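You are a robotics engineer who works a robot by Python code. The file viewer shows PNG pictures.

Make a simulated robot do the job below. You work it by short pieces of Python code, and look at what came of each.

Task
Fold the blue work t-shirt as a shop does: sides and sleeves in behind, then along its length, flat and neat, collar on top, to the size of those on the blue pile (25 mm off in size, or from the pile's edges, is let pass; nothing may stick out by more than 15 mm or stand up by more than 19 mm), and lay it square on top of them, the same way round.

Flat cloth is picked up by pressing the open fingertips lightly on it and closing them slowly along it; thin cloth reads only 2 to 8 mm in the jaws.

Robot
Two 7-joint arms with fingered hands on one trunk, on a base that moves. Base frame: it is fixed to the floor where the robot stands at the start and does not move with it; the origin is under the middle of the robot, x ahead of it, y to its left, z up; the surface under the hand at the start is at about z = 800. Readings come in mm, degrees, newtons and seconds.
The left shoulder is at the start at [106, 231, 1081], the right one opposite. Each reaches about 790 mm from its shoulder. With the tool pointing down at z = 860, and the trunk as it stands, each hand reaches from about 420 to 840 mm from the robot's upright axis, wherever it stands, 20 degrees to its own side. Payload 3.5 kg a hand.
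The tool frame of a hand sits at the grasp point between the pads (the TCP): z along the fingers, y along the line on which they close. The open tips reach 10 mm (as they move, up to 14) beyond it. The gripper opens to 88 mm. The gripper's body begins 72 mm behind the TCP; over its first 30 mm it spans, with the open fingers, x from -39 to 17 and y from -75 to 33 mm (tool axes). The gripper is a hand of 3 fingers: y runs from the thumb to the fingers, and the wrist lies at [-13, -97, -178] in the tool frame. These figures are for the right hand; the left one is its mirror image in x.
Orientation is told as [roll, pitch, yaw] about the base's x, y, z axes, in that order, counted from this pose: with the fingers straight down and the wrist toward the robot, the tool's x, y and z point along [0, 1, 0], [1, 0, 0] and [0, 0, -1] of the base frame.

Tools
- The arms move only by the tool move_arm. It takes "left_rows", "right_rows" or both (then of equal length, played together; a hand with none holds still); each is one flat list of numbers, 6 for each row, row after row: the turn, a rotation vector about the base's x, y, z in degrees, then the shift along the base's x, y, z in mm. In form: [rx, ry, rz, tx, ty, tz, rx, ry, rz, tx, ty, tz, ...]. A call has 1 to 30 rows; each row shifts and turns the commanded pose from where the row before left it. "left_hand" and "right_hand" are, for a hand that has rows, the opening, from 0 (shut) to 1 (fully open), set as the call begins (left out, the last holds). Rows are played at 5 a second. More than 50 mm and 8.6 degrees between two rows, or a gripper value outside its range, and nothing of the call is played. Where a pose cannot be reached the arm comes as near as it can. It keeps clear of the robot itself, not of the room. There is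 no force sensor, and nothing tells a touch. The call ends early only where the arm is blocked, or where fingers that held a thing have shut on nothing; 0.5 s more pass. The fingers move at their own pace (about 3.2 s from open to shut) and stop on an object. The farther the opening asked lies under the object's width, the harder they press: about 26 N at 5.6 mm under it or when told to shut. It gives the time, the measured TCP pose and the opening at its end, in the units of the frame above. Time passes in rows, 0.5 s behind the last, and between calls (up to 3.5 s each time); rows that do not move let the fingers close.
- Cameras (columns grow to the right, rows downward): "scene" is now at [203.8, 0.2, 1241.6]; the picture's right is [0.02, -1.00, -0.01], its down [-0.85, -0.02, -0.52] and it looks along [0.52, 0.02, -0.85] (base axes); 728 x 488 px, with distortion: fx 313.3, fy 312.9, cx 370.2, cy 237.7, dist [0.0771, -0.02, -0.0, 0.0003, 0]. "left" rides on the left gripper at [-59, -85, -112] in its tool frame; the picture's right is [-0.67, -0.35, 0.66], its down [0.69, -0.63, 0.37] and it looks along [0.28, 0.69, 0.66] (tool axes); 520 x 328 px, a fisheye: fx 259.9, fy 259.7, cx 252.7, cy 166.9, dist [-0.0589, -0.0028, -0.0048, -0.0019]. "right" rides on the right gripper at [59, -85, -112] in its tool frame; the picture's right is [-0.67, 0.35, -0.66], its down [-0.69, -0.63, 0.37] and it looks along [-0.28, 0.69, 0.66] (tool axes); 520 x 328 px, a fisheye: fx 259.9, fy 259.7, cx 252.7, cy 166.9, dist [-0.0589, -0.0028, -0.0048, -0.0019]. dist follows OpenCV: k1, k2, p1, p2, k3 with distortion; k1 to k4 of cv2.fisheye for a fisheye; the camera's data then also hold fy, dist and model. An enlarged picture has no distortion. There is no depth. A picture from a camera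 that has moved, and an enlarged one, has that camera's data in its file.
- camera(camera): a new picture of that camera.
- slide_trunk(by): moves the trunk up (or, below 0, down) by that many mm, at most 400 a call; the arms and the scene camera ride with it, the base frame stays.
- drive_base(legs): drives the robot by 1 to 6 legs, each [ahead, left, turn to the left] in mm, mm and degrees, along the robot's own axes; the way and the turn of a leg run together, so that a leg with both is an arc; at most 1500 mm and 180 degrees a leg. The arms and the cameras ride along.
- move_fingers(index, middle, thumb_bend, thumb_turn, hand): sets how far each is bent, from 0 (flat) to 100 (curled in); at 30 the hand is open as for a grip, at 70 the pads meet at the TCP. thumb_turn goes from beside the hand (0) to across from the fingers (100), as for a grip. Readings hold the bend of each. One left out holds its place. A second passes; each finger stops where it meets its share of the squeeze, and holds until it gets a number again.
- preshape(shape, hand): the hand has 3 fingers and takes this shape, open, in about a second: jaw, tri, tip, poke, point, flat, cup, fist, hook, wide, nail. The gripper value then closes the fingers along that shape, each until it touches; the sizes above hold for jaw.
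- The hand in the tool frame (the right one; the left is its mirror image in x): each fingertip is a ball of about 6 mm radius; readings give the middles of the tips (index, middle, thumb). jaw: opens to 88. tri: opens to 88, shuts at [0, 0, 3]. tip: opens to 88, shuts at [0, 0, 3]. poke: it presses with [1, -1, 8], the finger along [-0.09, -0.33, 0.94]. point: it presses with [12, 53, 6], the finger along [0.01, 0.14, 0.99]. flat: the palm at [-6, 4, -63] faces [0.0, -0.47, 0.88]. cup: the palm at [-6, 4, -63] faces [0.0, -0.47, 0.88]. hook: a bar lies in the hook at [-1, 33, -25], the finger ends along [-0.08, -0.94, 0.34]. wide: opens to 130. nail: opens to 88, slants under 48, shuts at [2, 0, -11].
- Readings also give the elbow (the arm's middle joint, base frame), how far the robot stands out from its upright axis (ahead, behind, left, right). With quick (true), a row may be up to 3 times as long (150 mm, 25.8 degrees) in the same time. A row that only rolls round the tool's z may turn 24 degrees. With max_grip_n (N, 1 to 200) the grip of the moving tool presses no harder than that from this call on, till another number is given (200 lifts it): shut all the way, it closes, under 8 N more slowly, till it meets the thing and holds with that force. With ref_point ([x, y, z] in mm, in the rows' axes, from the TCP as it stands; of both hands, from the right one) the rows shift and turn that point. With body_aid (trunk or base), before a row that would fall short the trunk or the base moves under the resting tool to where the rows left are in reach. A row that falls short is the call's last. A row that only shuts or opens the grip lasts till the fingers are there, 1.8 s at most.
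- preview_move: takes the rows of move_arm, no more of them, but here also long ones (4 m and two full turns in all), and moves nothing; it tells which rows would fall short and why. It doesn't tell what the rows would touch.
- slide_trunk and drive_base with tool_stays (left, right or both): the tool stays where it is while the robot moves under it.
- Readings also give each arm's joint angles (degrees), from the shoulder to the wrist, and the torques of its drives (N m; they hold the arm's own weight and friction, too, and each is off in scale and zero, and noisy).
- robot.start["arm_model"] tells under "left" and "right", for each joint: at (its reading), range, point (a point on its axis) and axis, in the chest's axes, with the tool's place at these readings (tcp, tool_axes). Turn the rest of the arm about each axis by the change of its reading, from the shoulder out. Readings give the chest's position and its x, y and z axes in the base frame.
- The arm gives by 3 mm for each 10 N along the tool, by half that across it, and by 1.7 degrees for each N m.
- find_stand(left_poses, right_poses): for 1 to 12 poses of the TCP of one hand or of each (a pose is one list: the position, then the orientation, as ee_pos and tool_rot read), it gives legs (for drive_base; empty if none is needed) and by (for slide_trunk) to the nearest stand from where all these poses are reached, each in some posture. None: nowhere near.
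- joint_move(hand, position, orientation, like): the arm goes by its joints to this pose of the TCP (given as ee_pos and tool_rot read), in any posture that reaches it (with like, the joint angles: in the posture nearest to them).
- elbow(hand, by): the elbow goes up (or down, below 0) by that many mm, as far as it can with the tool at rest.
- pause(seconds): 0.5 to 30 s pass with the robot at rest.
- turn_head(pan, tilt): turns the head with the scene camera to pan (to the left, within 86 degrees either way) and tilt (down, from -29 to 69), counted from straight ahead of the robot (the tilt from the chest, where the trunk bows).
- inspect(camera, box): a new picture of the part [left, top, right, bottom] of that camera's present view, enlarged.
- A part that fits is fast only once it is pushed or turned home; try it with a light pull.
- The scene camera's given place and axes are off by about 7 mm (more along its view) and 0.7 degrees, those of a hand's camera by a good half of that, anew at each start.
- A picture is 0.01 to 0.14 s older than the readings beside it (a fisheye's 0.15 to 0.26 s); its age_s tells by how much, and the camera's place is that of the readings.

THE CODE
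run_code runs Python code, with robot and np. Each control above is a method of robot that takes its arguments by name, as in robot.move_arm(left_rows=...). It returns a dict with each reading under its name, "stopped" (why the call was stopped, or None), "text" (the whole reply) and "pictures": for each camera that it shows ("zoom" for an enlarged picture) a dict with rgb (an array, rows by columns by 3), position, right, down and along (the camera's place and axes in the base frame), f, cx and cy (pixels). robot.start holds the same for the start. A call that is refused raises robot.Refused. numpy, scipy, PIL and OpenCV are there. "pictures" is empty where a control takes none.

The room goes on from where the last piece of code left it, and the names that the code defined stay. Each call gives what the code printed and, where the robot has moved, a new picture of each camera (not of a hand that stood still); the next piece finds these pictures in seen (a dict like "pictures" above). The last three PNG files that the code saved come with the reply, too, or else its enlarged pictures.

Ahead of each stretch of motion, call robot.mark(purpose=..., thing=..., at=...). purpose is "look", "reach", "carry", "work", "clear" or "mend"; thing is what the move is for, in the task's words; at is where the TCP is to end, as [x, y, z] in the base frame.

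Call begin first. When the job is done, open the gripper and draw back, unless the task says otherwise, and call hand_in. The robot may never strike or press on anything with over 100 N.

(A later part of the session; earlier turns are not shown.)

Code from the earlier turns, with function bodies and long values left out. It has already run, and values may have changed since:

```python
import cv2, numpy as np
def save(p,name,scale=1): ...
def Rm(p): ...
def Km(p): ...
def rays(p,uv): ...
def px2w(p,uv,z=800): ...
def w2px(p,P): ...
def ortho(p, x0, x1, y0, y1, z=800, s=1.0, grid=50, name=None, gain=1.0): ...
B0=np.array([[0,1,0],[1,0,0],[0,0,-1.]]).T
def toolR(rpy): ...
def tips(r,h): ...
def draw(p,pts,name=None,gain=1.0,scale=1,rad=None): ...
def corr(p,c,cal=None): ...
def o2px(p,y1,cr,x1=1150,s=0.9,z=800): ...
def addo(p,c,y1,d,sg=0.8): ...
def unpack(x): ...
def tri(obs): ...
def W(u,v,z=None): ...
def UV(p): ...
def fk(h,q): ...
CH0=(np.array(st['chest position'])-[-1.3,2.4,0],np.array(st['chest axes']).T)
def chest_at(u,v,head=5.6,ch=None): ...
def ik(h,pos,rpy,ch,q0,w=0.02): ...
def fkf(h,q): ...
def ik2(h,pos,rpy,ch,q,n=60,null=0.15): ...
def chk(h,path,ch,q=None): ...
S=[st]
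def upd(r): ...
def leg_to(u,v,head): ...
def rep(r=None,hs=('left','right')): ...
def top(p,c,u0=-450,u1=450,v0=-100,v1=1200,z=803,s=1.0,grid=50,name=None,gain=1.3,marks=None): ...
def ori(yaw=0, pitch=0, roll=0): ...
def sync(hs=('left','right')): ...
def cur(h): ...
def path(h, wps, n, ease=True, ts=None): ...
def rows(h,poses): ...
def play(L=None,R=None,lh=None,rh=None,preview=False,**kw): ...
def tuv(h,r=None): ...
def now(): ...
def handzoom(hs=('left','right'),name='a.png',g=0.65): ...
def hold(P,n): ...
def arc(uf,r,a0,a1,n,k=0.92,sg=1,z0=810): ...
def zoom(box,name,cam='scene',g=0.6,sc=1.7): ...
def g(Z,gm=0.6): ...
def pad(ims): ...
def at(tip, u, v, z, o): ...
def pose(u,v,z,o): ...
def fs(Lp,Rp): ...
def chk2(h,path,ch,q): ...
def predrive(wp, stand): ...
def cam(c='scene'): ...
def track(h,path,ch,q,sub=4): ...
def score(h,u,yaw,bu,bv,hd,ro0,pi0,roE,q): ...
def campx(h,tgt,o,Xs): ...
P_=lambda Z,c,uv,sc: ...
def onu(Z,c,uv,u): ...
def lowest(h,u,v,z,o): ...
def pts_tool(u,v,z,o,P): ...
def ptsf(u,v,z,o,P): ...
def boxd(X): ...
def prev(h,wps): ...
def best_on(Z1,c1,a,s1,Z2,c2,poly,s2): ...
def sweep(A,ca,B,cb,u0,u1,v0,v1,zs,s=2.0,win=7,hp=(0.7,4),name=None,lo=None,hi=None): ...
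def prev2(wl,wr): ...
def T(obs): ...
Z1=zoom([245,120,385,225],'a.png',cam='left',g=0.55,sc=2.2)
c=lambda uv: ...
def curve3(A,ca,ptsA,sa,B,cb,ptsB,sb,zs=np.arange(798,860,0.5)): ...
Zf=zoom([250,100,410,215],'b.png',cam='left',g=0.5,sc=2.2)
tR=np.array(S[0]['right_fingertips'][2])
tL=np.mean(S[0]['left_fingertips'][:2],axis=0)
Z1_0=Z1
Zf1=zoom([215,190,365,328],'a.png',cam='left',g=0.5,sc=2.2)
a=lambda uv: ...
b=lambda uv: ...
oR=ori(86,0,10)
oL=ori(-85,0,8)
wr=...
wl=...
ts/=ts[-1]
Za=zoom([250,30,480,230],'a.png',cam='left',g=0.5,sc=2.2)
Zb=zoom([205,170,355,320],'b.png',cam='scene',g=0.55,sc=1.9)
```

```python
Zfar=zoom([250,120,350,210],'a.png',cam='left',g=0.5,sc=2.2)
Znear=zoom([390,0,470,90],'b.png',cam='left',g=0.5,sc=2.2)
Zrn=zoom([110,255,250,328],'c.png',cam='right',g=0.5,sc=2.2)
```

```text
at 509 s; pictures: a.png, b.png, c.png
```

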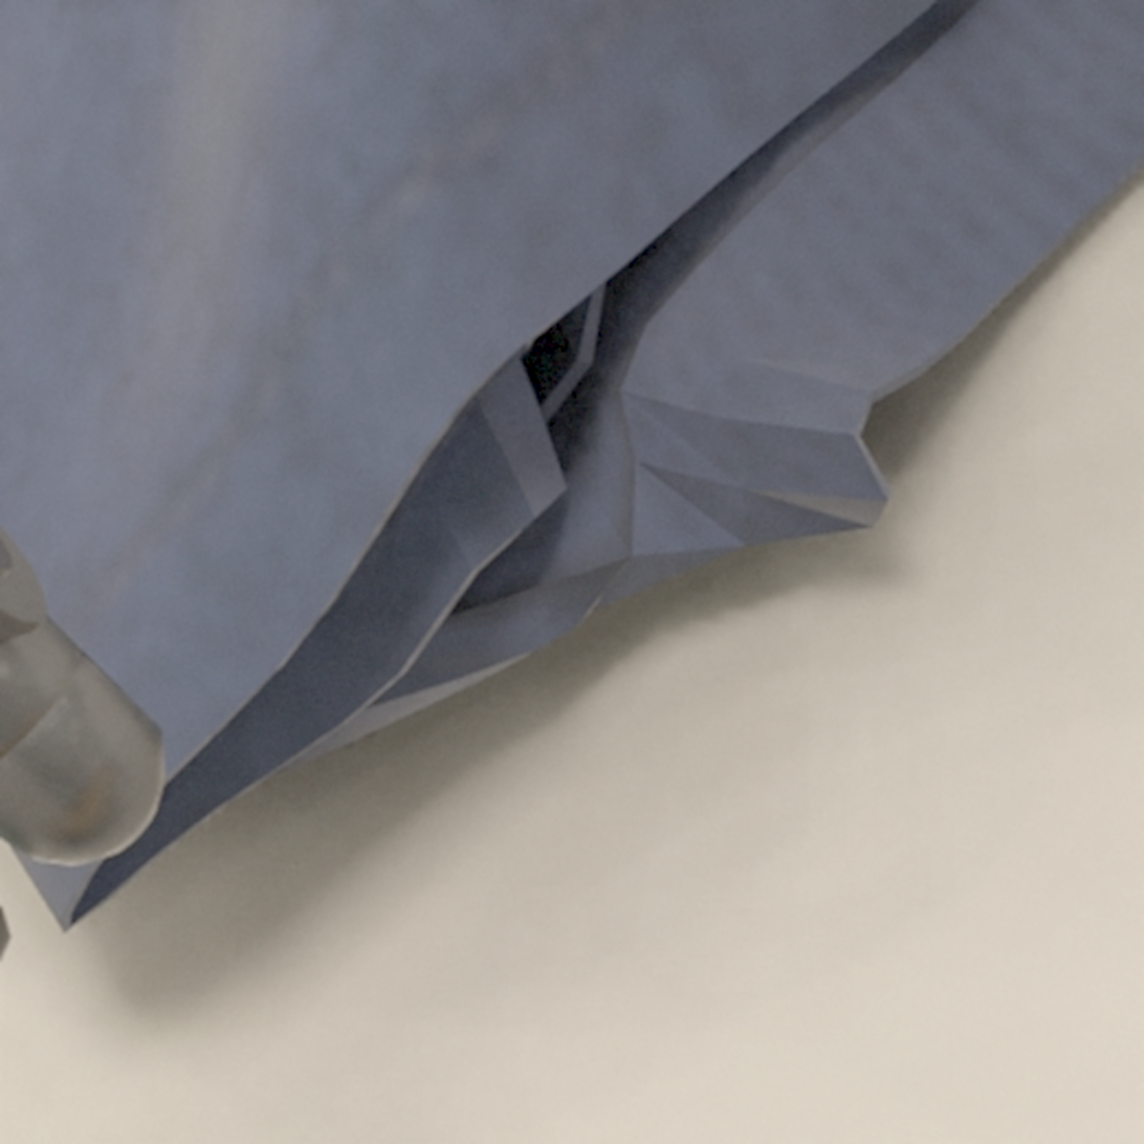

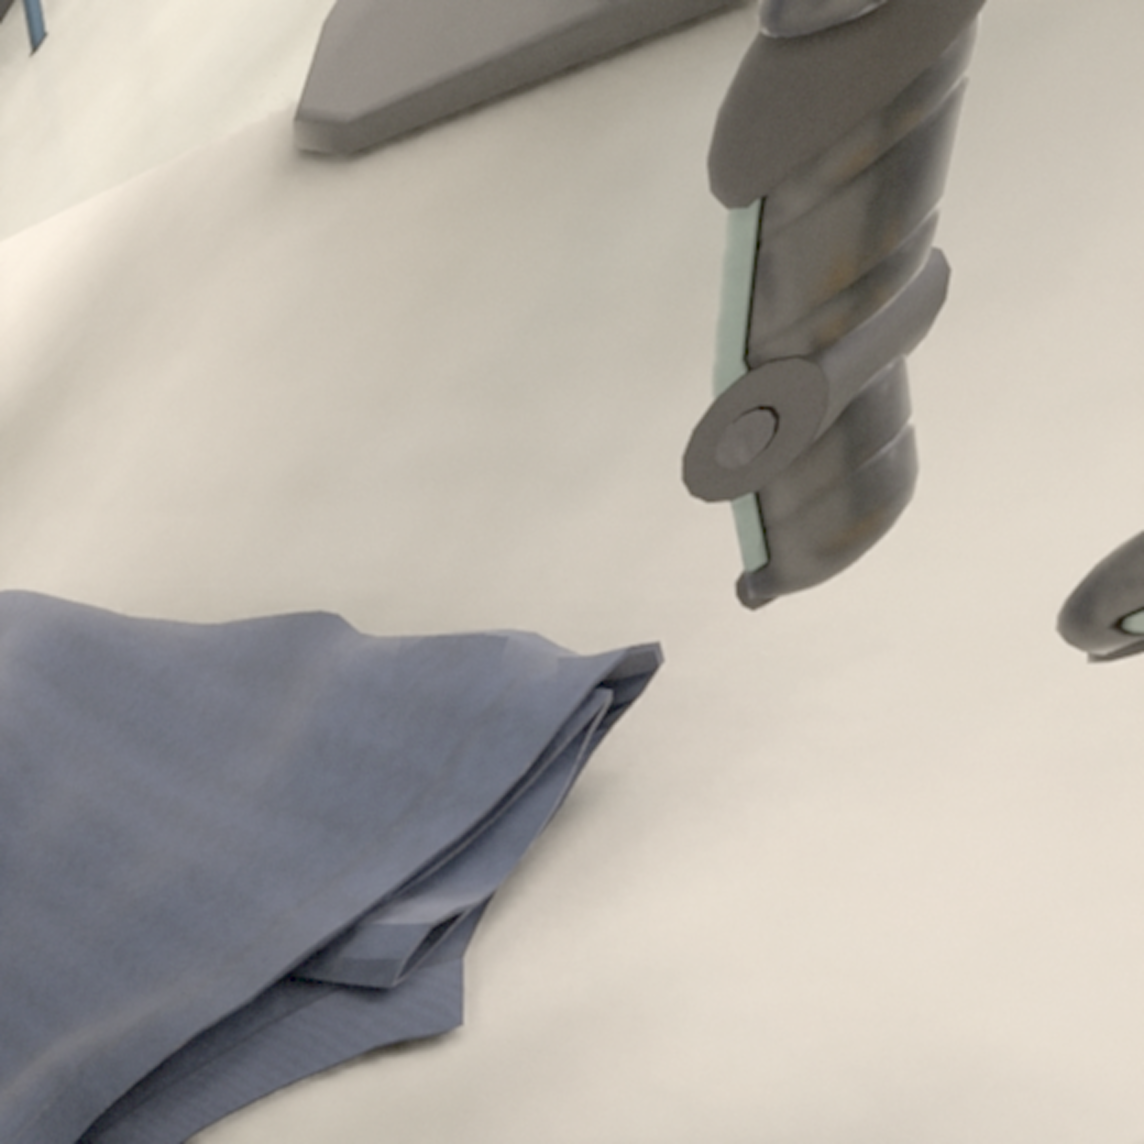

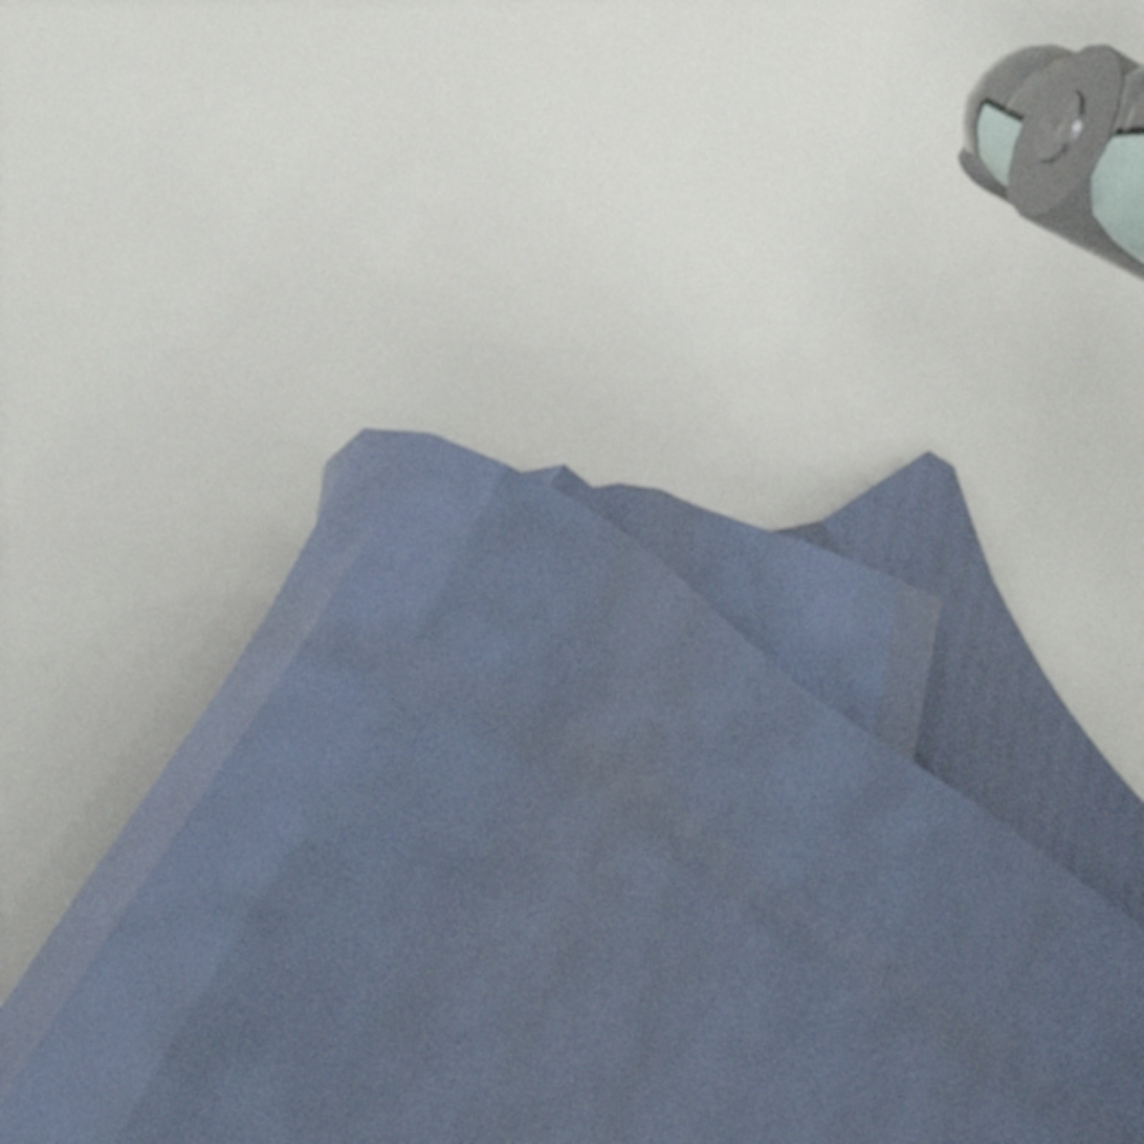

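```python
a=lambda uv:P_(Znear,'left',uv,2.2); b=lambda uv:P_(Zrn,'right',uv,2.2); c=lambda uv:P_(Zb,'scene',uv,1.9)
print('hem crease near'); T([a((662,655)),b((365,430)),c((325,868))])
print('peak'); T([a((607,692)),b((563,466)),c((323,803))]); T([b((563,466)),c((323,803))])
print('seam'); T([a((395,988)),b((942,600))])
print('collar pt'); T([a((462,1024)),b((940,458))])
print('collar seam'); T([a((464,958)),b((822,522))])
q=corr(Zfar,'left'); print('cam',UV(q['position']),q['position'][2])
for nm,uv,zs in (('hem far corner',(67,930),(820,825,830,835)),('collar seam',(632,557),(810,812)),('collar pt',(875,525),(812,816)),('sh edge',(310,755),(808,812,816)),('sh2',(570,632),(806,810)),('pleat',(565,487),(816,820)),('top edge',(525,348),(825,830))):
    print(nm,[(z,UV(px2w(q,[np.array(uv)/2.2],z)[0]).round(0).tolist()) for z in zs])
a0=lambda uv:P_(Z1_0,'left',uv,2.2); a1=lambda uv:P_(Zfar,'left',uv,2.2)
T([a0((790,742)),a1((632,557))]); T([a0((985,752)),a1((872,527))])
top(Za,'left',-190,140,-220,200,z=825,s=2.8,grid=25,name='a.png',gain=2);
```

```text
hem crease near
[-165.3 -161.4] 824.6 [1.5, 1.2, 0.5]
peak
[-151.  -163.6] 830.8 [1.6, 1.3, 1.0]
[-147.  -168.6] 820.2 [0.1, 0.1]
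seam
[ -97.1 -176.4] 813.2 [0.7, 0.7]
collar pt
[ -99. -192.] 807.6 [0.5, 0.5]
collar seam
[-111.7 -179.2] 808.0 [0.8, 0.8]
cam [  15.  -275.3] 999.3164425122991
hem far corner [(820, [108.0, -168.0]), (825, [105.0, -171.0]), (830, [102.0, -174.0]), (835, [100.0, -177.0])]
collar seam [(810, [54.0, -169.0]), (812, [54.0, -170.0])]
collar pt [(812, [38.0, -181.0]), (816, [37.0, -183.0])]
sh edge [(808, [86.0, -163.0]), (812, [85.0, -166.0]), (816, [83.0, -168.0])]
sh2 [(806, [62.0, -169.0]), (810, [61.0, -171.0])]
pleat [(816, [54.0, -164.0]), (820, [53.0, -166.0])]
top edge [(825, [49.0, -158.0]), (830, [48.0, -161.0])]
[  54.5 -167.8] 807.7 [0.0, 0.0]
[  41.7 -165.8] 782.0 [0.0, 0.0]
at 509 s; pictures: a.png
```

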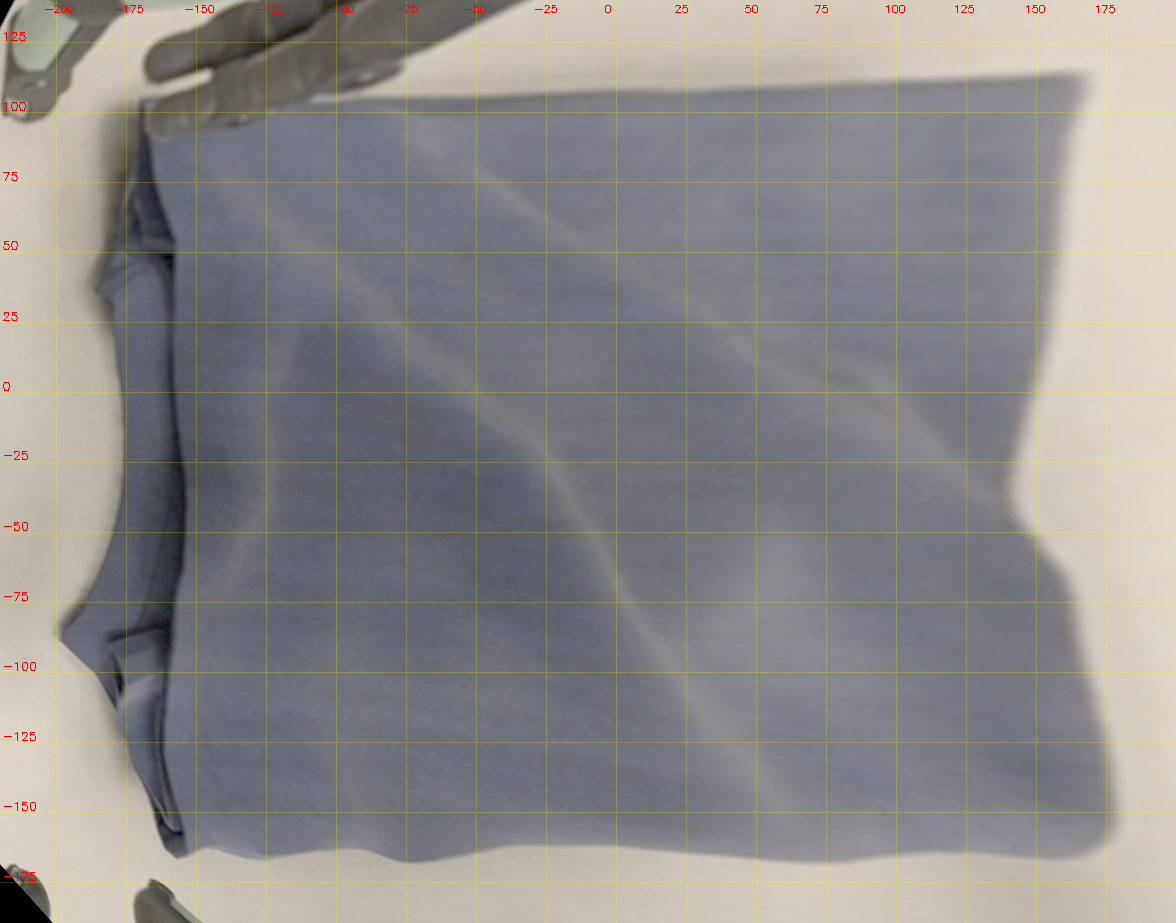

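```python
print(CH0, S[0]['chest position'])
qL=np.array(S[0]['left_joint angles']); qR=np.array(S[0]['right_joint angles'])
def layway(uo):
    return [(uo,765,1190,5),(uo,790,1130,12),(uo,900,1010,28),(uo,1010,925,42),(uo,1069,878,45)]
for (bu,bv,hd) in [(-563,900,5.6),(-563,960,5.6),(-590,900,5.6),(-590,960,15),(-590,900,-5)]:
    print('stand',bu,bv,hd); ch=chest_at(bu,bv,hd)
    chk2('left',[(u,v,z,ori(-88,0,ro)) for u,v,z,ro in layway(21)],ch,qL)
    chk2('right',[(u,v,z,ori(88,0,ro)) for u,v,z,ro in layway(-204)],ch,qR)
```

```text
(array([  48.7,   -4. , 1065.1]), array([[ 1. ,  0. ,  0.2],
       [ 0. ,  1. , -0. ],
       [-0.2,  0. ,  1. ]])) [129.6, -23.6, 1064.6]
stand -563 900 5.6
  left 21 765 1190 [ 119.9   43.3  -45.2   42.1  161.7 -141.2    8. ] err 0.0 elb [-185.4  608.3] 1201 mg 2
  left 21 790 1130 [ 114.7   43.7  -51.    55.   154.  -130.6    5.9] err 0.0 elb [-176.7  600.5] 1174 mg 10
  left 21 900 1010 [ 111.4   23.7  -58.    52.2  134.4 -123.9    8.7] err 0.0 elb [-157.8  697.6] 1128 mg 30
  left 21 1010 925 [ 110.    -7.3  -35.4   23.4   91.5 -124.7    2.1] err 25.1 elb [-222.1  861.6] 1106 mg 16
  left 21 1069 878 [ 106.3  -13.1  -35.2   23.4   78.1 -115.2    0.8] err 59.0 elb [-236.  879.] 1083 mg 10
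  right -204 765 1190 [ 119.8   24.2  -36.9   88.8  132.  -103.    44.1] err 0.0 elb [-172.1 1102.4] 1182 mg 32
  right -204 790 1130 [107.4  32.2 -39.  107.2 121.7 -87.8  41.3] err 0.0 elb [-157.6 1160.6] 1128 mg 37
  right -204 900 1010 [ 66.   51.  -27.9 134.8 110.1 -65.8  19.3] err 0.0 elb [-227.9 1312.9] 973 mg 9
  right -204 1010 925 [ 21.7  41.9   0.9 132.4 131.3 -78.5 -18.2] err 0.0 elb [-395.1 1335. ] 836 mg 12
  right -204 1069 878 [ 11.4  38.1   9.  123.6 144.  -91.4 -29.9] err 0.0 elb [-449.2 1328.8] 819 mg 20
stand -563 960 5.6
  left 21 765 1190 [ 118.5   48.7  -44.2   40.7  163.  -150.1    9.5] err 25.7 elb [-193.2  639.7] 1200 mg 1
  left 21 790 1130 [ 114.1   51.8  -55.    56.7  159.6 -131.7    1.4] err 0.0 elb [-190.9  621.3] 1178 mg 4
  left 21 900 1010 [ 110.1   35.5  -63.5   63.   139.3 -120.3    6.3] err 0.0 elb [-159.8  696.5] 1135 mg 25
  left 21 1010 925 [ 110.3   -1.3  -48.2   23.3  108.2 -127.4    1.1] err 0.0 elb [-189.3  874.6] 1088 mg 21
  left 21 1069 878 [ 105.3   -9.3  -37.    23.3   85.  -120.9    0.1] err 28.6 elb [-223.2  924.6] 1081 mg 14
  right -204 765 1190 [ 122.8   12.8  -35.4   77.1  125.3 -104.3   42.2] err 0.0 elb [-184.8 1102.1] 1180 mg 36
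  right -204 790 1130 [110.6  21.4 -40.4  97.7 115.7 -88.5  41.4] err 0.0 elb [-158.4 1160.9] 1128 mg 44
  right -204 900 1010 [ 74.6  42.1 -37.5 130.7  98.6 -64.4  27.4] err 0.0 elb [-193.1 1320. ] 981 mg 13
  right -204 1010 925 [ 29.9  43.8 -13.8 134.3 117.2 -63.9 -16. ] err 0.0 elb [-356.2 1390.6] 849 mg 10
  right -204 1069 878 [ 15.4  35.8  -0.8 127.8 131.4 -81.2 -28.5] err 0.0 elb [-429.  1373.1] 810 mg 16
stand -590 900 5.6
  left 21 765 1190 [ 127.9   26.3   18.4   10.4  103.8 -161.3    4.1] err 1.2 elb [-221.9  677.5] 1235 mg 3
  left 21 790 1130 [ 169.    91.6   60.7    3.   139.8 -112.1 -171. ] err 1021.5 elb [-451.8  420.2] 1252 mg 1
  left 21 900 1010 [  41.2  146.    72.8    3.   124.7 -117.1 -171. ] err 1060.5 elb [-578.9  501.4] 1298 mg 1
  left 21 1010 925 [ -65.   146.    82.9    3.   126.7 -129.5 -171. ] err 882.8 elb [-298.3  483.8] 1166 mg 1
  left 21 1069 878 [ -65.   146.    85.9    3.   121.4 -118.  -171. ] err 945.7 elb [-298.4  484.3] 1168 mg 1
  right -204 765 1190 [ 118.7   23.   -35.9   83.7  131.7 -105.2   40. ] err 0.0 elb [-197.3 1098.1] 1175 mg 32
  right -204 790 1130 [105.8  30.8 -37.6 102.2 122.3 -90.4  37. ] err 0.0 elb [-182.7 1156.3] 1118 mg 42
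  right -204 900 1010 [ 65.4  47.8 -26.2 129.  112.9 -69.9  15.1] err 0.0 elb [-251.2 1301.1] 961 mg 15
  right -204 1010 925 [ 26.   39.6   0.3 126.8 131.9 -82.1 -17.8] err 0.0 elb [-401.  1322.2] 833 mg 17
  right -204 1069 878 [ 16.4  36.8   8.1 118.4 143.7 -93.8 -28.8] err 0.0 elb [-450.1 1320.6] 817 mg 20
stand -590 960 15
  left 21 765 1190 [ 125.1   18.8   40.6   18.9   81.1 -160.4   -4. ] err 32.6 elb [-259.9  692. ] 1231 mg 4
  left 21 790 1130 [ 122.5   14.    33.3   16.8   77.8 -155.6   -8.6] err 11.9 elb [-250.2  719.6] 1215 mg 8
  left 21 900 1010 [ 119.2   -1.     3.7   10.9   72.5 -129.5  -19.5] err 4.1 elb [-241.4  808.6] 1148 mg 9
  left 21 1010 925 [ 119.9  -14.2  -13.2    3.    61.8 -108.6  -20.7] err 55.8 elb [-255.1  859.7] 1089 mg 1
  left 21 1069 878 [ 117.2  -19.8  -21.2    3.    59.5 -100.3  -17.9] err 87.6 elb [-266.4  878.7] 1067 mg 1
  right -204 765 1190 [ 119.5   25.4  -38.6   83.1  127.7 -103.8   45. ] err 0.0 elb [-169.6 1102.1] 1181 mg 36
  right -204 790 1130 [107.5  34.2 -40.9 102.8 117.4 -88.   43.6] err 0.0 elb [-147.4 1160.5] 1131 mg 41
  right -204 900 1010 [ 67.7  54.6 -30.5 134.3 100.7 -62.1  26.9] err 0.0 elb [-193.1 1324. ] 988 mg 10
  right -204 1010 925 [ 18.6  45.9   0.5 135.8 121.  -66.3 -17.1] err 0.0 elb [-365.3 1381.2] 847 mg 8
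  right -204 1069 878 [  6.5  36.1  11.8 128.7 135.  -83.2 -29.4] err 0.0 elb [-435.  1363.6] 814 mg 15
stand -590 900 -5
  left 21 765 1190 [ 116.6   59.   -49.1   49.4  163.  -140.7    9.8] err 12.3 elb [-179.   601.4] 1197 mg 1
  left 21 790 1130 [ 112.3   60.1  -56.1   61.7  157.4 -128.1    5.4] err 0.0 elb [-173.7  593.5] 1176 mg 7
  left 21 900 1010 [ 108.5   41.3  -63.8   62.7  138.4 -120.1   10.2] err 0.0 elb [-144.6  683.3] 1135 mg 26
  left 21 1010 925 [ 113.    -1.2  -32.8    6.8   88.2 -121.1   -7.3] err 5.5 elb [-197.2  871.6] 1094 mg 5
  left 21 1069 878 [ 110.2   -6.6  -30.2    6.8   73.8 -110.9   -7.9] err 43.6 elb [-203.6  879.9] 1058 mg 5
  right -204 765 1190 [ 122.2    8.   -31.    70.8  129.1 -108.4   32. ] err 0.0 elb [-244.9 1088.2] 1170 mg 31
  right -204 790 1130 [108.3  15.6 -35.9  90.8 121.5 -93.6  29.4] err 0.0 elb [-226. 1148.] 1109 mg 39
  right -204 900 1010 [ 72.1  32.3 -31.8 118.3 114.  -75.7  10.2] err 0.0 elb [-281.6 1283.1] 950 mg 26
  right -204 1010 925 [ 39.2  31.5 -11.9 117.7 130.3 -85.7 -17.8] err 0.0 elb [-407.8 1309.7] 833 mg 26
  right -204 1069 878 [ 30.6  31.4  -4.7 110.2 141.  -96.2 -27.7] err 0.0 elb [-450.9 1313.1] 815 mg 23
at 509 s; pictures: none, as the robot has not moved
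```

```python
def score(h,way,ch,q):
    mg=1e9; er=0; el=1e9; qs=[]
    for u,v,z,o in way:
        q,e,elb,m=ik2(h,W(u,v,z),o.as_euler('xyz',degrees=True),ch,q,n=40); mg=min(mg,m); er=max(er,e); el=min(el,elb[2]); qs.append(q)
    return round(mg),round(er),round(el)
def layway(uo,r0,rf):
    return [(uo,765,1185,r0),(uo,790,1130,r0+0.15*(rf-r0)),(uo,900,1010,r0+0.5*(rf-r0)),(uo,1010,925,r0+0.85*(rf-r0)),(uo,1069,878,rf)]
import itertools,time
t0=time.time()
for bv,hd,dz in itertools.product((980,1040,1100),(5.6,-8),(0,70)):
    ch=chest_at(-555,bv,hd); ch=(ch[0]+[0,0,dz],ch[1])
    o=[]
    for pl in (0,-15): o.append(('L',pl,score('left',[(u,v,z,ori(-88,pl,ro)) for u,v,z,ro in layway(21,20,40)],ch,qL)))
    for pr in (0,12): o.append(('R',pr,score('right',[(u,v,z,ori(88,pr,ro)) for u,v,z,ro in layway(-204,10,35)],ch,qR)))
    print(bv,hd,dz,o)
print(time.time()-t0)
```

```text
980 5.6 0 [('L', 0, (1, 56, 1085)), ('L', -15, (9, 0, 1062)), ('R', 0, (6, 0, 867)), ('R', 12, (15, 0, 844))]
980 5.6 70 [('L', 0, (2, 10, 1114)), ('L', -15, (18, 0, 1091)), ('R', 0, (10, 0, 923)), ('R', 12, (19, 0, 894))]
980 -8 0 [('L', 0, (1, 75, 1070)), ('L', -15, (4, 0, 1087)), ('R', 0, (19, 0, 849)), ('R', 12, (14, 0, 841))]
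980 -8 70 [('L', 0, (1, 11, 1093)), ('L', -15, (13, 0, 1108)), ('R', 0, (22, 0, 896)), ('R', 12, (17, 0, 887))]
1040 5.6 0 [('L', 0, (1, 89, 1060)), ('L', -15, (6, 0, 1074)), ('R', 0, (9, 0, 895)), ('R', 12, (17, 0, 845))]
1040 5.6 70 [('L', 0, (1, 10, 1087)), ('L', -15, (15, 0, 1096)), ('R', 0, (13, 0, 957)), ('R', 12, (21, 0, 893))]
1040 -8 0 [('L', 0, (1, 98, 1085)), ('L', -15, (1, 0, 1100)), ('R', 0, (8, 0, 865)), ('R', 12, (2, 0, 839))]
1040 -8 70 [('L', 0, (1, 25, 1106)), ('L', -15, (10, 0, 1119)), ('R', 0, (11, 0, 912)), ('R', 12, (6, 0, 884))]
1100 5.6 0 [('L', 0, (1, 170, 1071)), ('L', -15, (3, 0, 1085)), ('R', 0, (11, 0, 912)), ('R', 12, (7, 0, 852))]
1100 5.6 70 [('L', 0, (1, 24, 1094)), ('L', -15, (12, 0, 1105)), ('R', 0, (16, 0, 981)), ('R', 12, (12, 0, 899))]
1100 -8 0 [('L', 0, (1, 130, 1097)), ('L', -15, (1, 13, 1107)), ('R', 0, (1, 1064, 1210)), ('R', 12, (1, 1220, 1162))]
1100 -8 70 [('L', 0, (1, 40, 1117)), ('L', -15, (7, 0, 1126)), ('R', 0, (1, 33, 937)), ('R', 12, (1, 1115, 1232))]
2.6003193855285645
at 509 s; pictures: none, as the robot has not moved
```

```python
oR=ori(90,0,-10); oL=ori(-90,-14,-10)
fR=np.array([-2.3,23.8,3.3]); thR=np.array([0,-24.6,3.0]); fL=np.array([2.1,23.8,3.6]); thL=np.array([0,-24.6,2.8])
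gr=at(fR,-139,-179.5,807.8,oR); gl=at(thL,84,-178.5,807.8,oL)
def tipat(w,tp): X=W(*w[:3])+w[3].as_matrix()@B0@tp; return np.r_[UV(X),X[2]].round(1)
print(gr[:3],'inner',tipat(gr,thR)); print(gl[:3],'inner',tipat(gl,fL))
wr=[(gr[0],gr[1]-6,862,oR),(gr[0],gr[1]-1.5,835,oR),gr]; wl=[(gl[0],gl[1]-6,862,oL),(gl[0],gl[1]-1.5,835,oL),gl]
print(prev2(wl,wr)); print(lowest('left',*gl))
up_r=[(gr[0],-140,900,ori(90,0,-3)),(gr[0],-170,1000,ori(90,0,5)),(gr[0],-215,1100,ori(90,0,10))]
up_l=[(gl[0],-140,900,ori(-90,-14,-3)),(gl[0],-170,1000,ori(-90,-14,10)),(gl[0],-215,1100,ori(-90,-14,20))]
ch=chest_at(-563.4,48.4,5.1)
chk2('left',wl+up_l,ch,qL); chk2('right',wr+up_r,ch,qR)
print(prev2(wl+up_l,wr+up_r))
```

```text
(np.float64(-141.3), np.float64(-156.6346144646103), np.float64(815.1826922134131)) inner [-141.3 -131.9  816.5]
(np.float64(83.32261869232087), np.float64(-154.745501512964), np.float64(814.7472984816699)) inner [  86.2 -130.8  815.9]
every row is in reach
{'cam': [-1.0, -255.0, 893.0], 'wrist': [53.0, -281.0, 971.0], 'heel': [49.0, -240.0, 866.0], 'heel2': [104.0, -242.0, 880.0]}
  left 83 -161 862 [  62.3   39.4   -9.2   66.7  117.4 -104.8  -42.4] err 0.0 elb [-219.6 -319. ] 932 mg 47
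  left 83 -156 835 [  60.2   36.6   -7.6   65.6  113.9 -103.7  -45.4] err 0.0 elb [-223.6 -310.1] 917 mg 50
  left 83 -155 815 [  58.9   34.7   -6.5   64.3  111.5 -102.9  -48.1] err 0.0 elb [-226.6 -303.9] 907 mg 52
  left 83 -140 900 [  69.2   43.3  -19.2   70.5  117.8 -103.8  -34.4] err 0.0 elb [-204.7 -322.3] 968 mg 46
  left 83 -170 1000 [  88.7   53.3  -37.    66.4  129.6 -112.6  -26.4] err 0.0 elb [-190.3 -331.7] 1071 mg 34
  left 83 -215 1100 [ 109.2   54.9  -51.8   50.3  141.3 -128.   -25.7] err 0.0 elb [-191.6 -308. ] 1160 mg 23
  right -141 -163 862 [ 97.2   3.8 -63.4  73.3 102.3 -84.3  20. ] err 0.0 elb [-177.1  183.1] 1021 mg 27
  right -141 -158 835 [ 93.4   3.6 -64.3  73.8  98.8 -82.9  18.8] err 0.0 elb [-179.7  187.9] 1002 mg 27
  right -141 -157 815 [ 91.2   3.2 -65.3  73.4  96.6 -81.2  17.4] err 0.0 elb [-182.5  189.5] 989 mg 26
  right -141 -140 900 [ 95.   11.8 -59.2  85.  102.1 -82.3  21.9] err 0.0 elb [-164.9  225.9] 1022 mg 35
  right -141 -170 1000 [101.9   9.6 -49.3  80.9 106.3 -84.6  22.7] err 0.0 elb [-165.5  205.4] 1060 mg 33
  right -141 -215 1100 [113.3   1.1 -37.   63.9 108.5 -90.1  20.3] err 0.0 elb [-187.6  151. ] 1111 mg 24
every row is in reach
at 509 s; pictures: scene
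```

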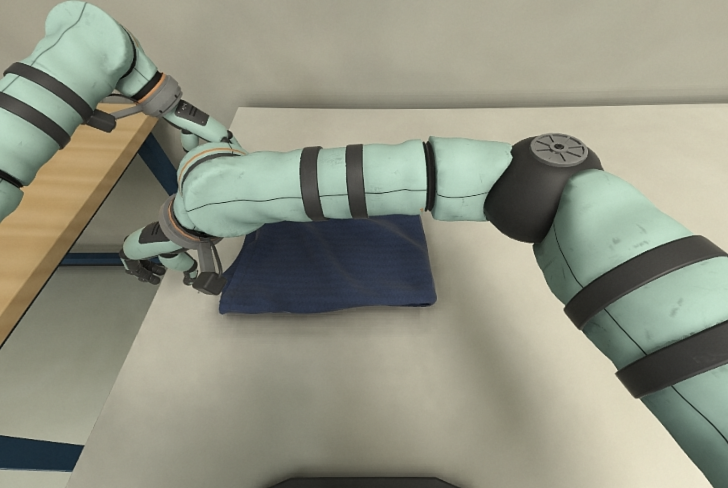

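```python
robot.mark(purpose='reach',thing="blue t-shirt's collar-end corners",at=W(*gr[:3]).tolist())
ts=[0.55,0.78,1]
r=play(path('left',wl,10,ts=ts),path('right',wr,10,ts=ts),lh=0.41,rh=0.41)
print(tuv('left'),tips(r,'left')[:,2]); print(tuv('right'),tips(r,'right')[:,2])
Zl2=zoom([160,120,380,328],'a.png',cam='left',g=0.55,sc=2.2)
Zr2=zoom([150,120,370,328],'b.png',cam='right',g=0.55,sc=2.2)
Zl3=zoom([380,0,520,130],'c.png',cam='left',g=0.55,sc=2.2)
```

```text
t 511.9 stopped None base [-563.4   48.4] 5.1 chest 1064.6
  left [  82.8 -157. ] 815.4 [13.9, -10.3, -84.2] w 35.6 q [61.9, 46.5, -27.4, 67.2, 123.3, -85.8, -52.9] tq [12.09, 6.3, 4.73, 1.86, 0.25, 0.1, 0.09]
  right [-141.8 -157.8] 815.0 [0.3, 10.0, 95.8] w 34.5 q [105.8, 9.1, -84.0, 76.7, 108.4, -61.1, 14.7] tq [12.73, 4.37, 3.89, -0.28, -0.07, 0.33, -0.01]
   left meas-cmd [-0.7  2.2  0.7] tips [[-5.5, 23.8, 4.6], [9.9, 24.1, 3.5], [-0.9, -24.9, 1.9]]
   right meas-cmd [-0.6  1.1 -0.2] tips [[4.7, 23.5, 3.3], [-8.2, 23.9, 3.1], [0.0, -25.0, 2.9]]
[[  78.7 -132.5]
 [  93.3 -133.1]
 [  82.3 -181.1]] [814.  818.7 808.9]
[[-146.6 -180.3]
 [-133.7 -180.8]
 [-141.7 -132.7]] [807.7 807.8 816.5]
at 512 s; pictures: scene, right, left, a.png, b.png, c.png
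```

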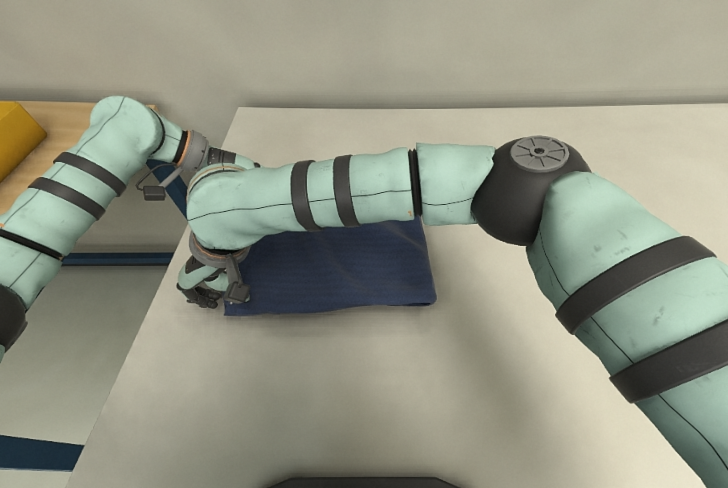

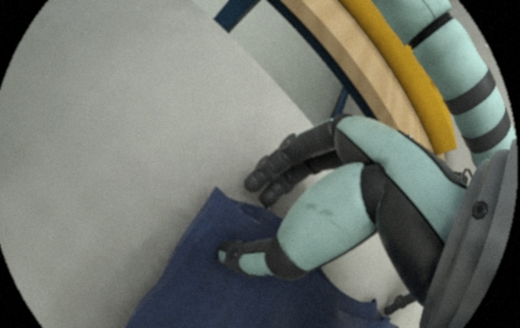

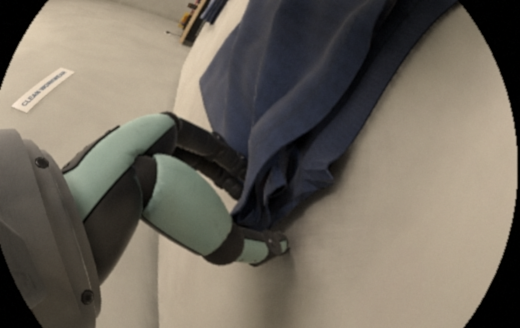

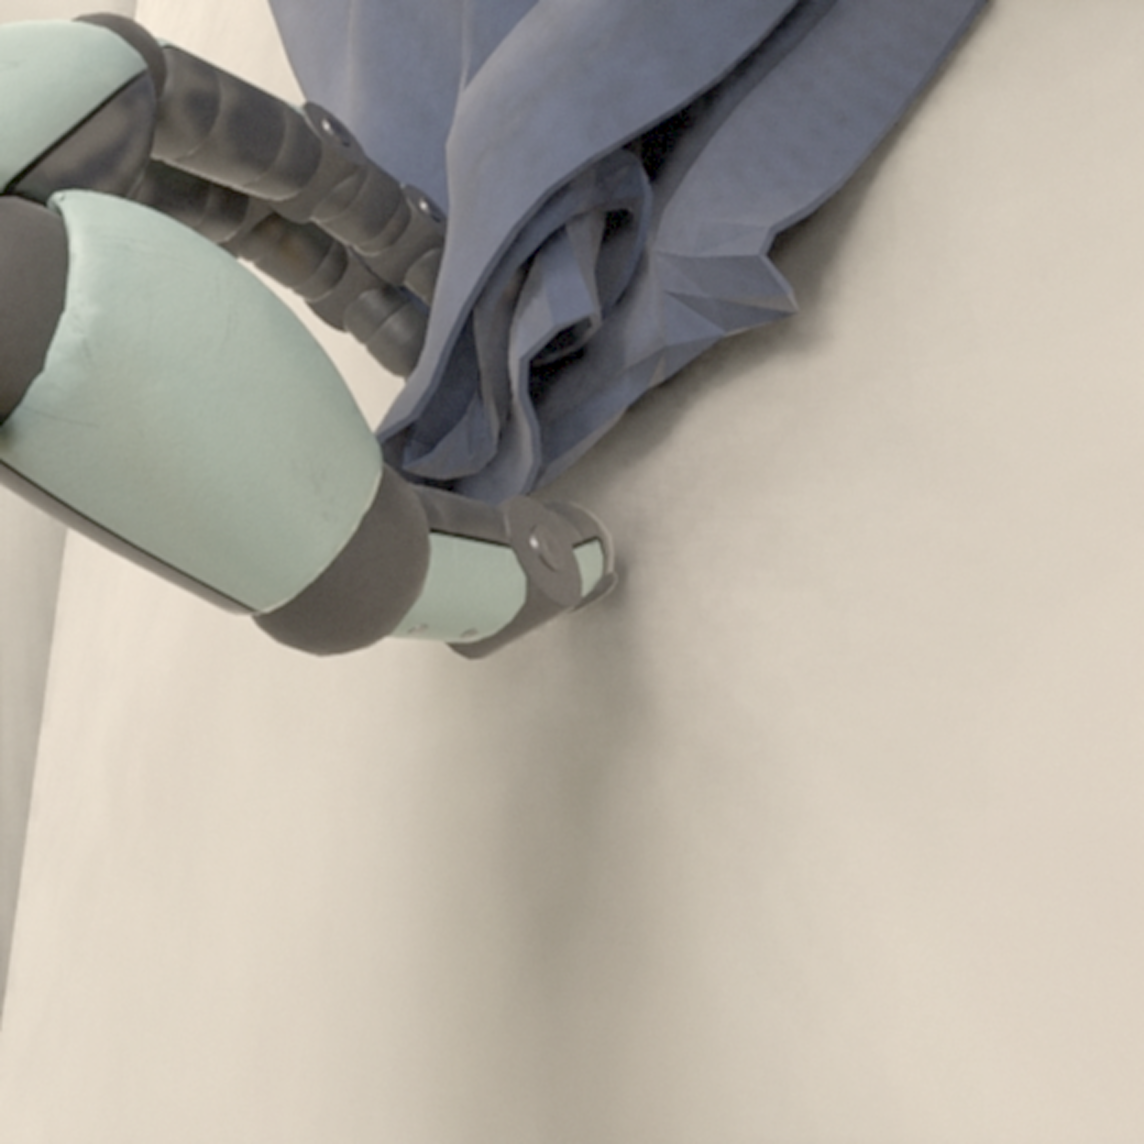

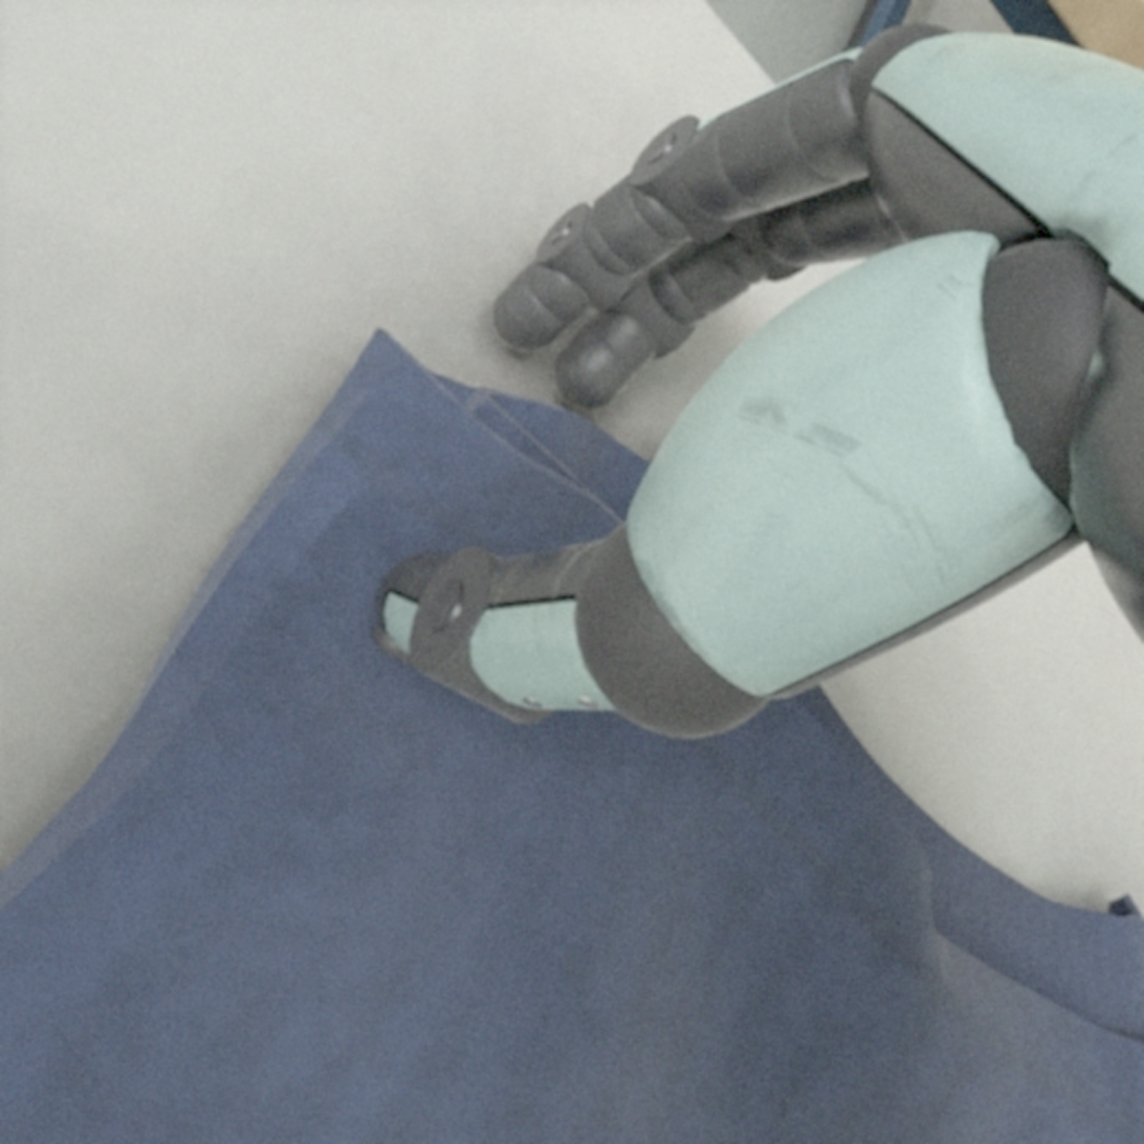

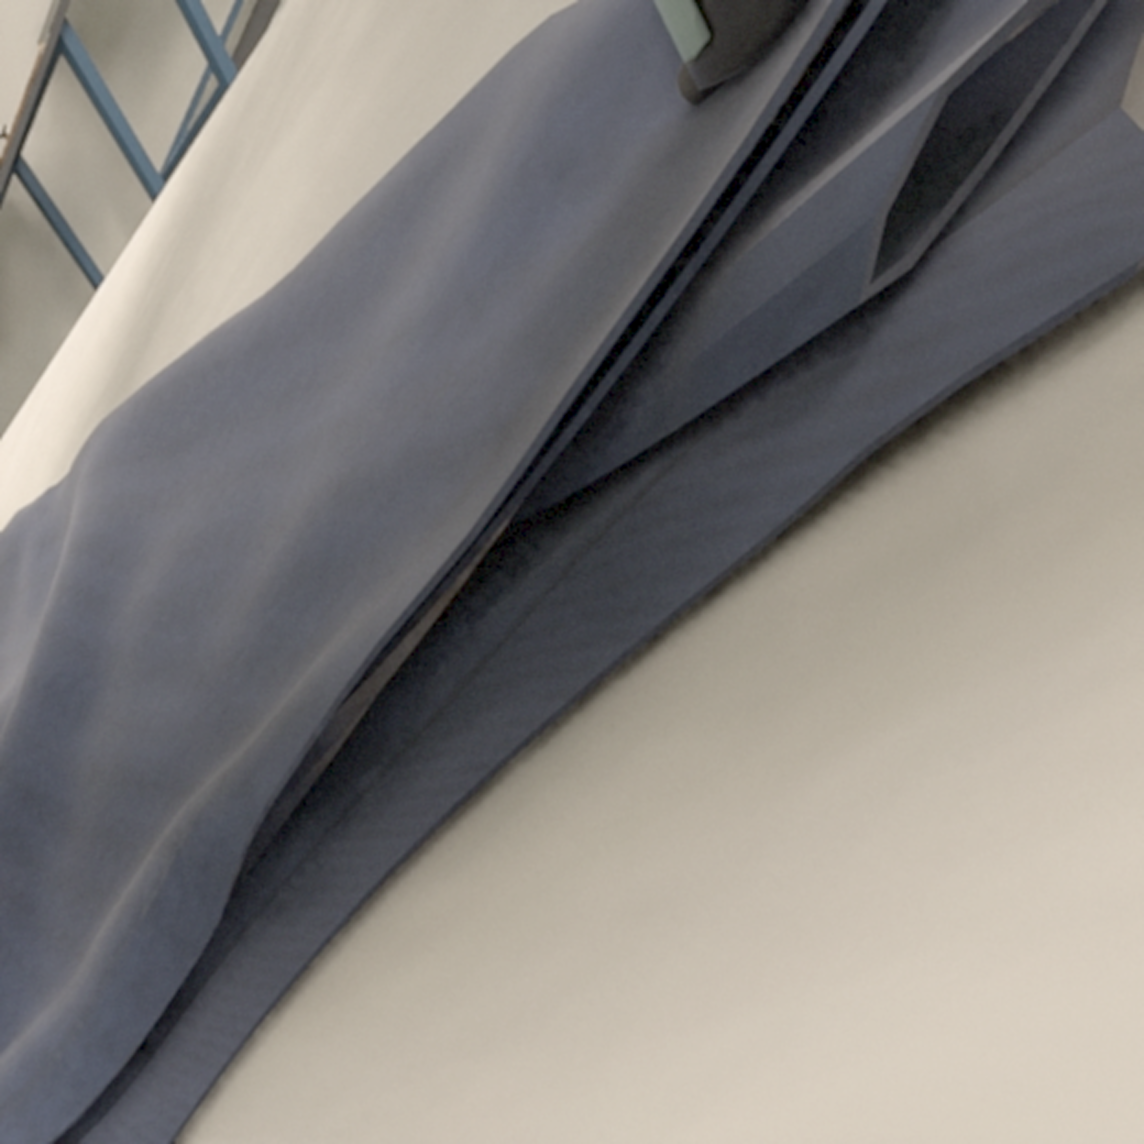

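```python
robot.mark(purpose='work',thing="blue t-shirt: pinch both collar-end corners",at=W(-141.3,-142.5,815).tolist())
cl,cr=cur('left'),cur('right')
L=path('left',[(cl[0]+0.5,cl[1]+7,cl[2]-1.8,ori(-90,-14,-13)),(cl[0]+0.5,cl[1]+14,cl[2]-1,ori(-90,-14,-17))],5,ease=False,ts=[0.5,1])
R=path('right',[(cr[0],cr[1]+7,cr[2]-1.2,ori(90,0,-13)),(cr[0],cr[1]+14,cr[2]-0.8,ori(90,0,-17))],5,ease=False,ts=[0.5,1])
r=play(hold(L,3),hold(R,3),lh=0,rh=0)
print(tuv('left'),tips(r,'left')[:,2]); print(tuv('right'),tips(r,'right')[:,2])
Zl2=zoom([180,120,370,310],'a.png',cam='left',g=0.55,sc=2.2)
Zr2=zoom([150,120,340,310],'b.png',cam='right',g=0.55,sc=2.2)
```

```text
t 514.5 stopped None base [-563.4   48.5] 5.1 chest 1064.7
  left [  82.9 -141.2] 816.8 [14.1, -17.4, -84.4] w 0.0 q [60.1, 44.1, -24.3, 65.4, 126.9, -84.5, -56.6] tq [8.17, 7.2, 1.85, 0.58, -0.83, -1.09, 0.11]
  right [-142.2 -143.2] 815.1 [0.1, 17.1, 95.8] w 0.0 q [108.5, 7.5, -85.7, 74.3, 113.7, -68.1, 16.2] tq [12.5, 5.17, 3.29, -0.63, -0.01, 0.1, -0.01]
   left meas-cmd [-1.   0.3  3.1] tips [[-8.2, 4.6, 3.7], [9.4, 3.5, 4.4], [-0.3, -10.3, 2.2]]
   right meas-cmd [-1.   0.4  0.7] tips [[3.6, 1.8, 3.3], [-9.8, 3.2, 3.5], [-1.0, -12.0, 2.6]]
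[[  75.8 -135.1]
 [  93.1 -137.3]
 [  83.1 -150.4]] [812.8 816.  811.6]
[[-145.8 -143.9]
 [-132.4 -145.2]
 [-141.2 -130.9]] [811.4 810.8 816.1]
at 516 s; pictures: scene, right, left, a.png, b.png
```

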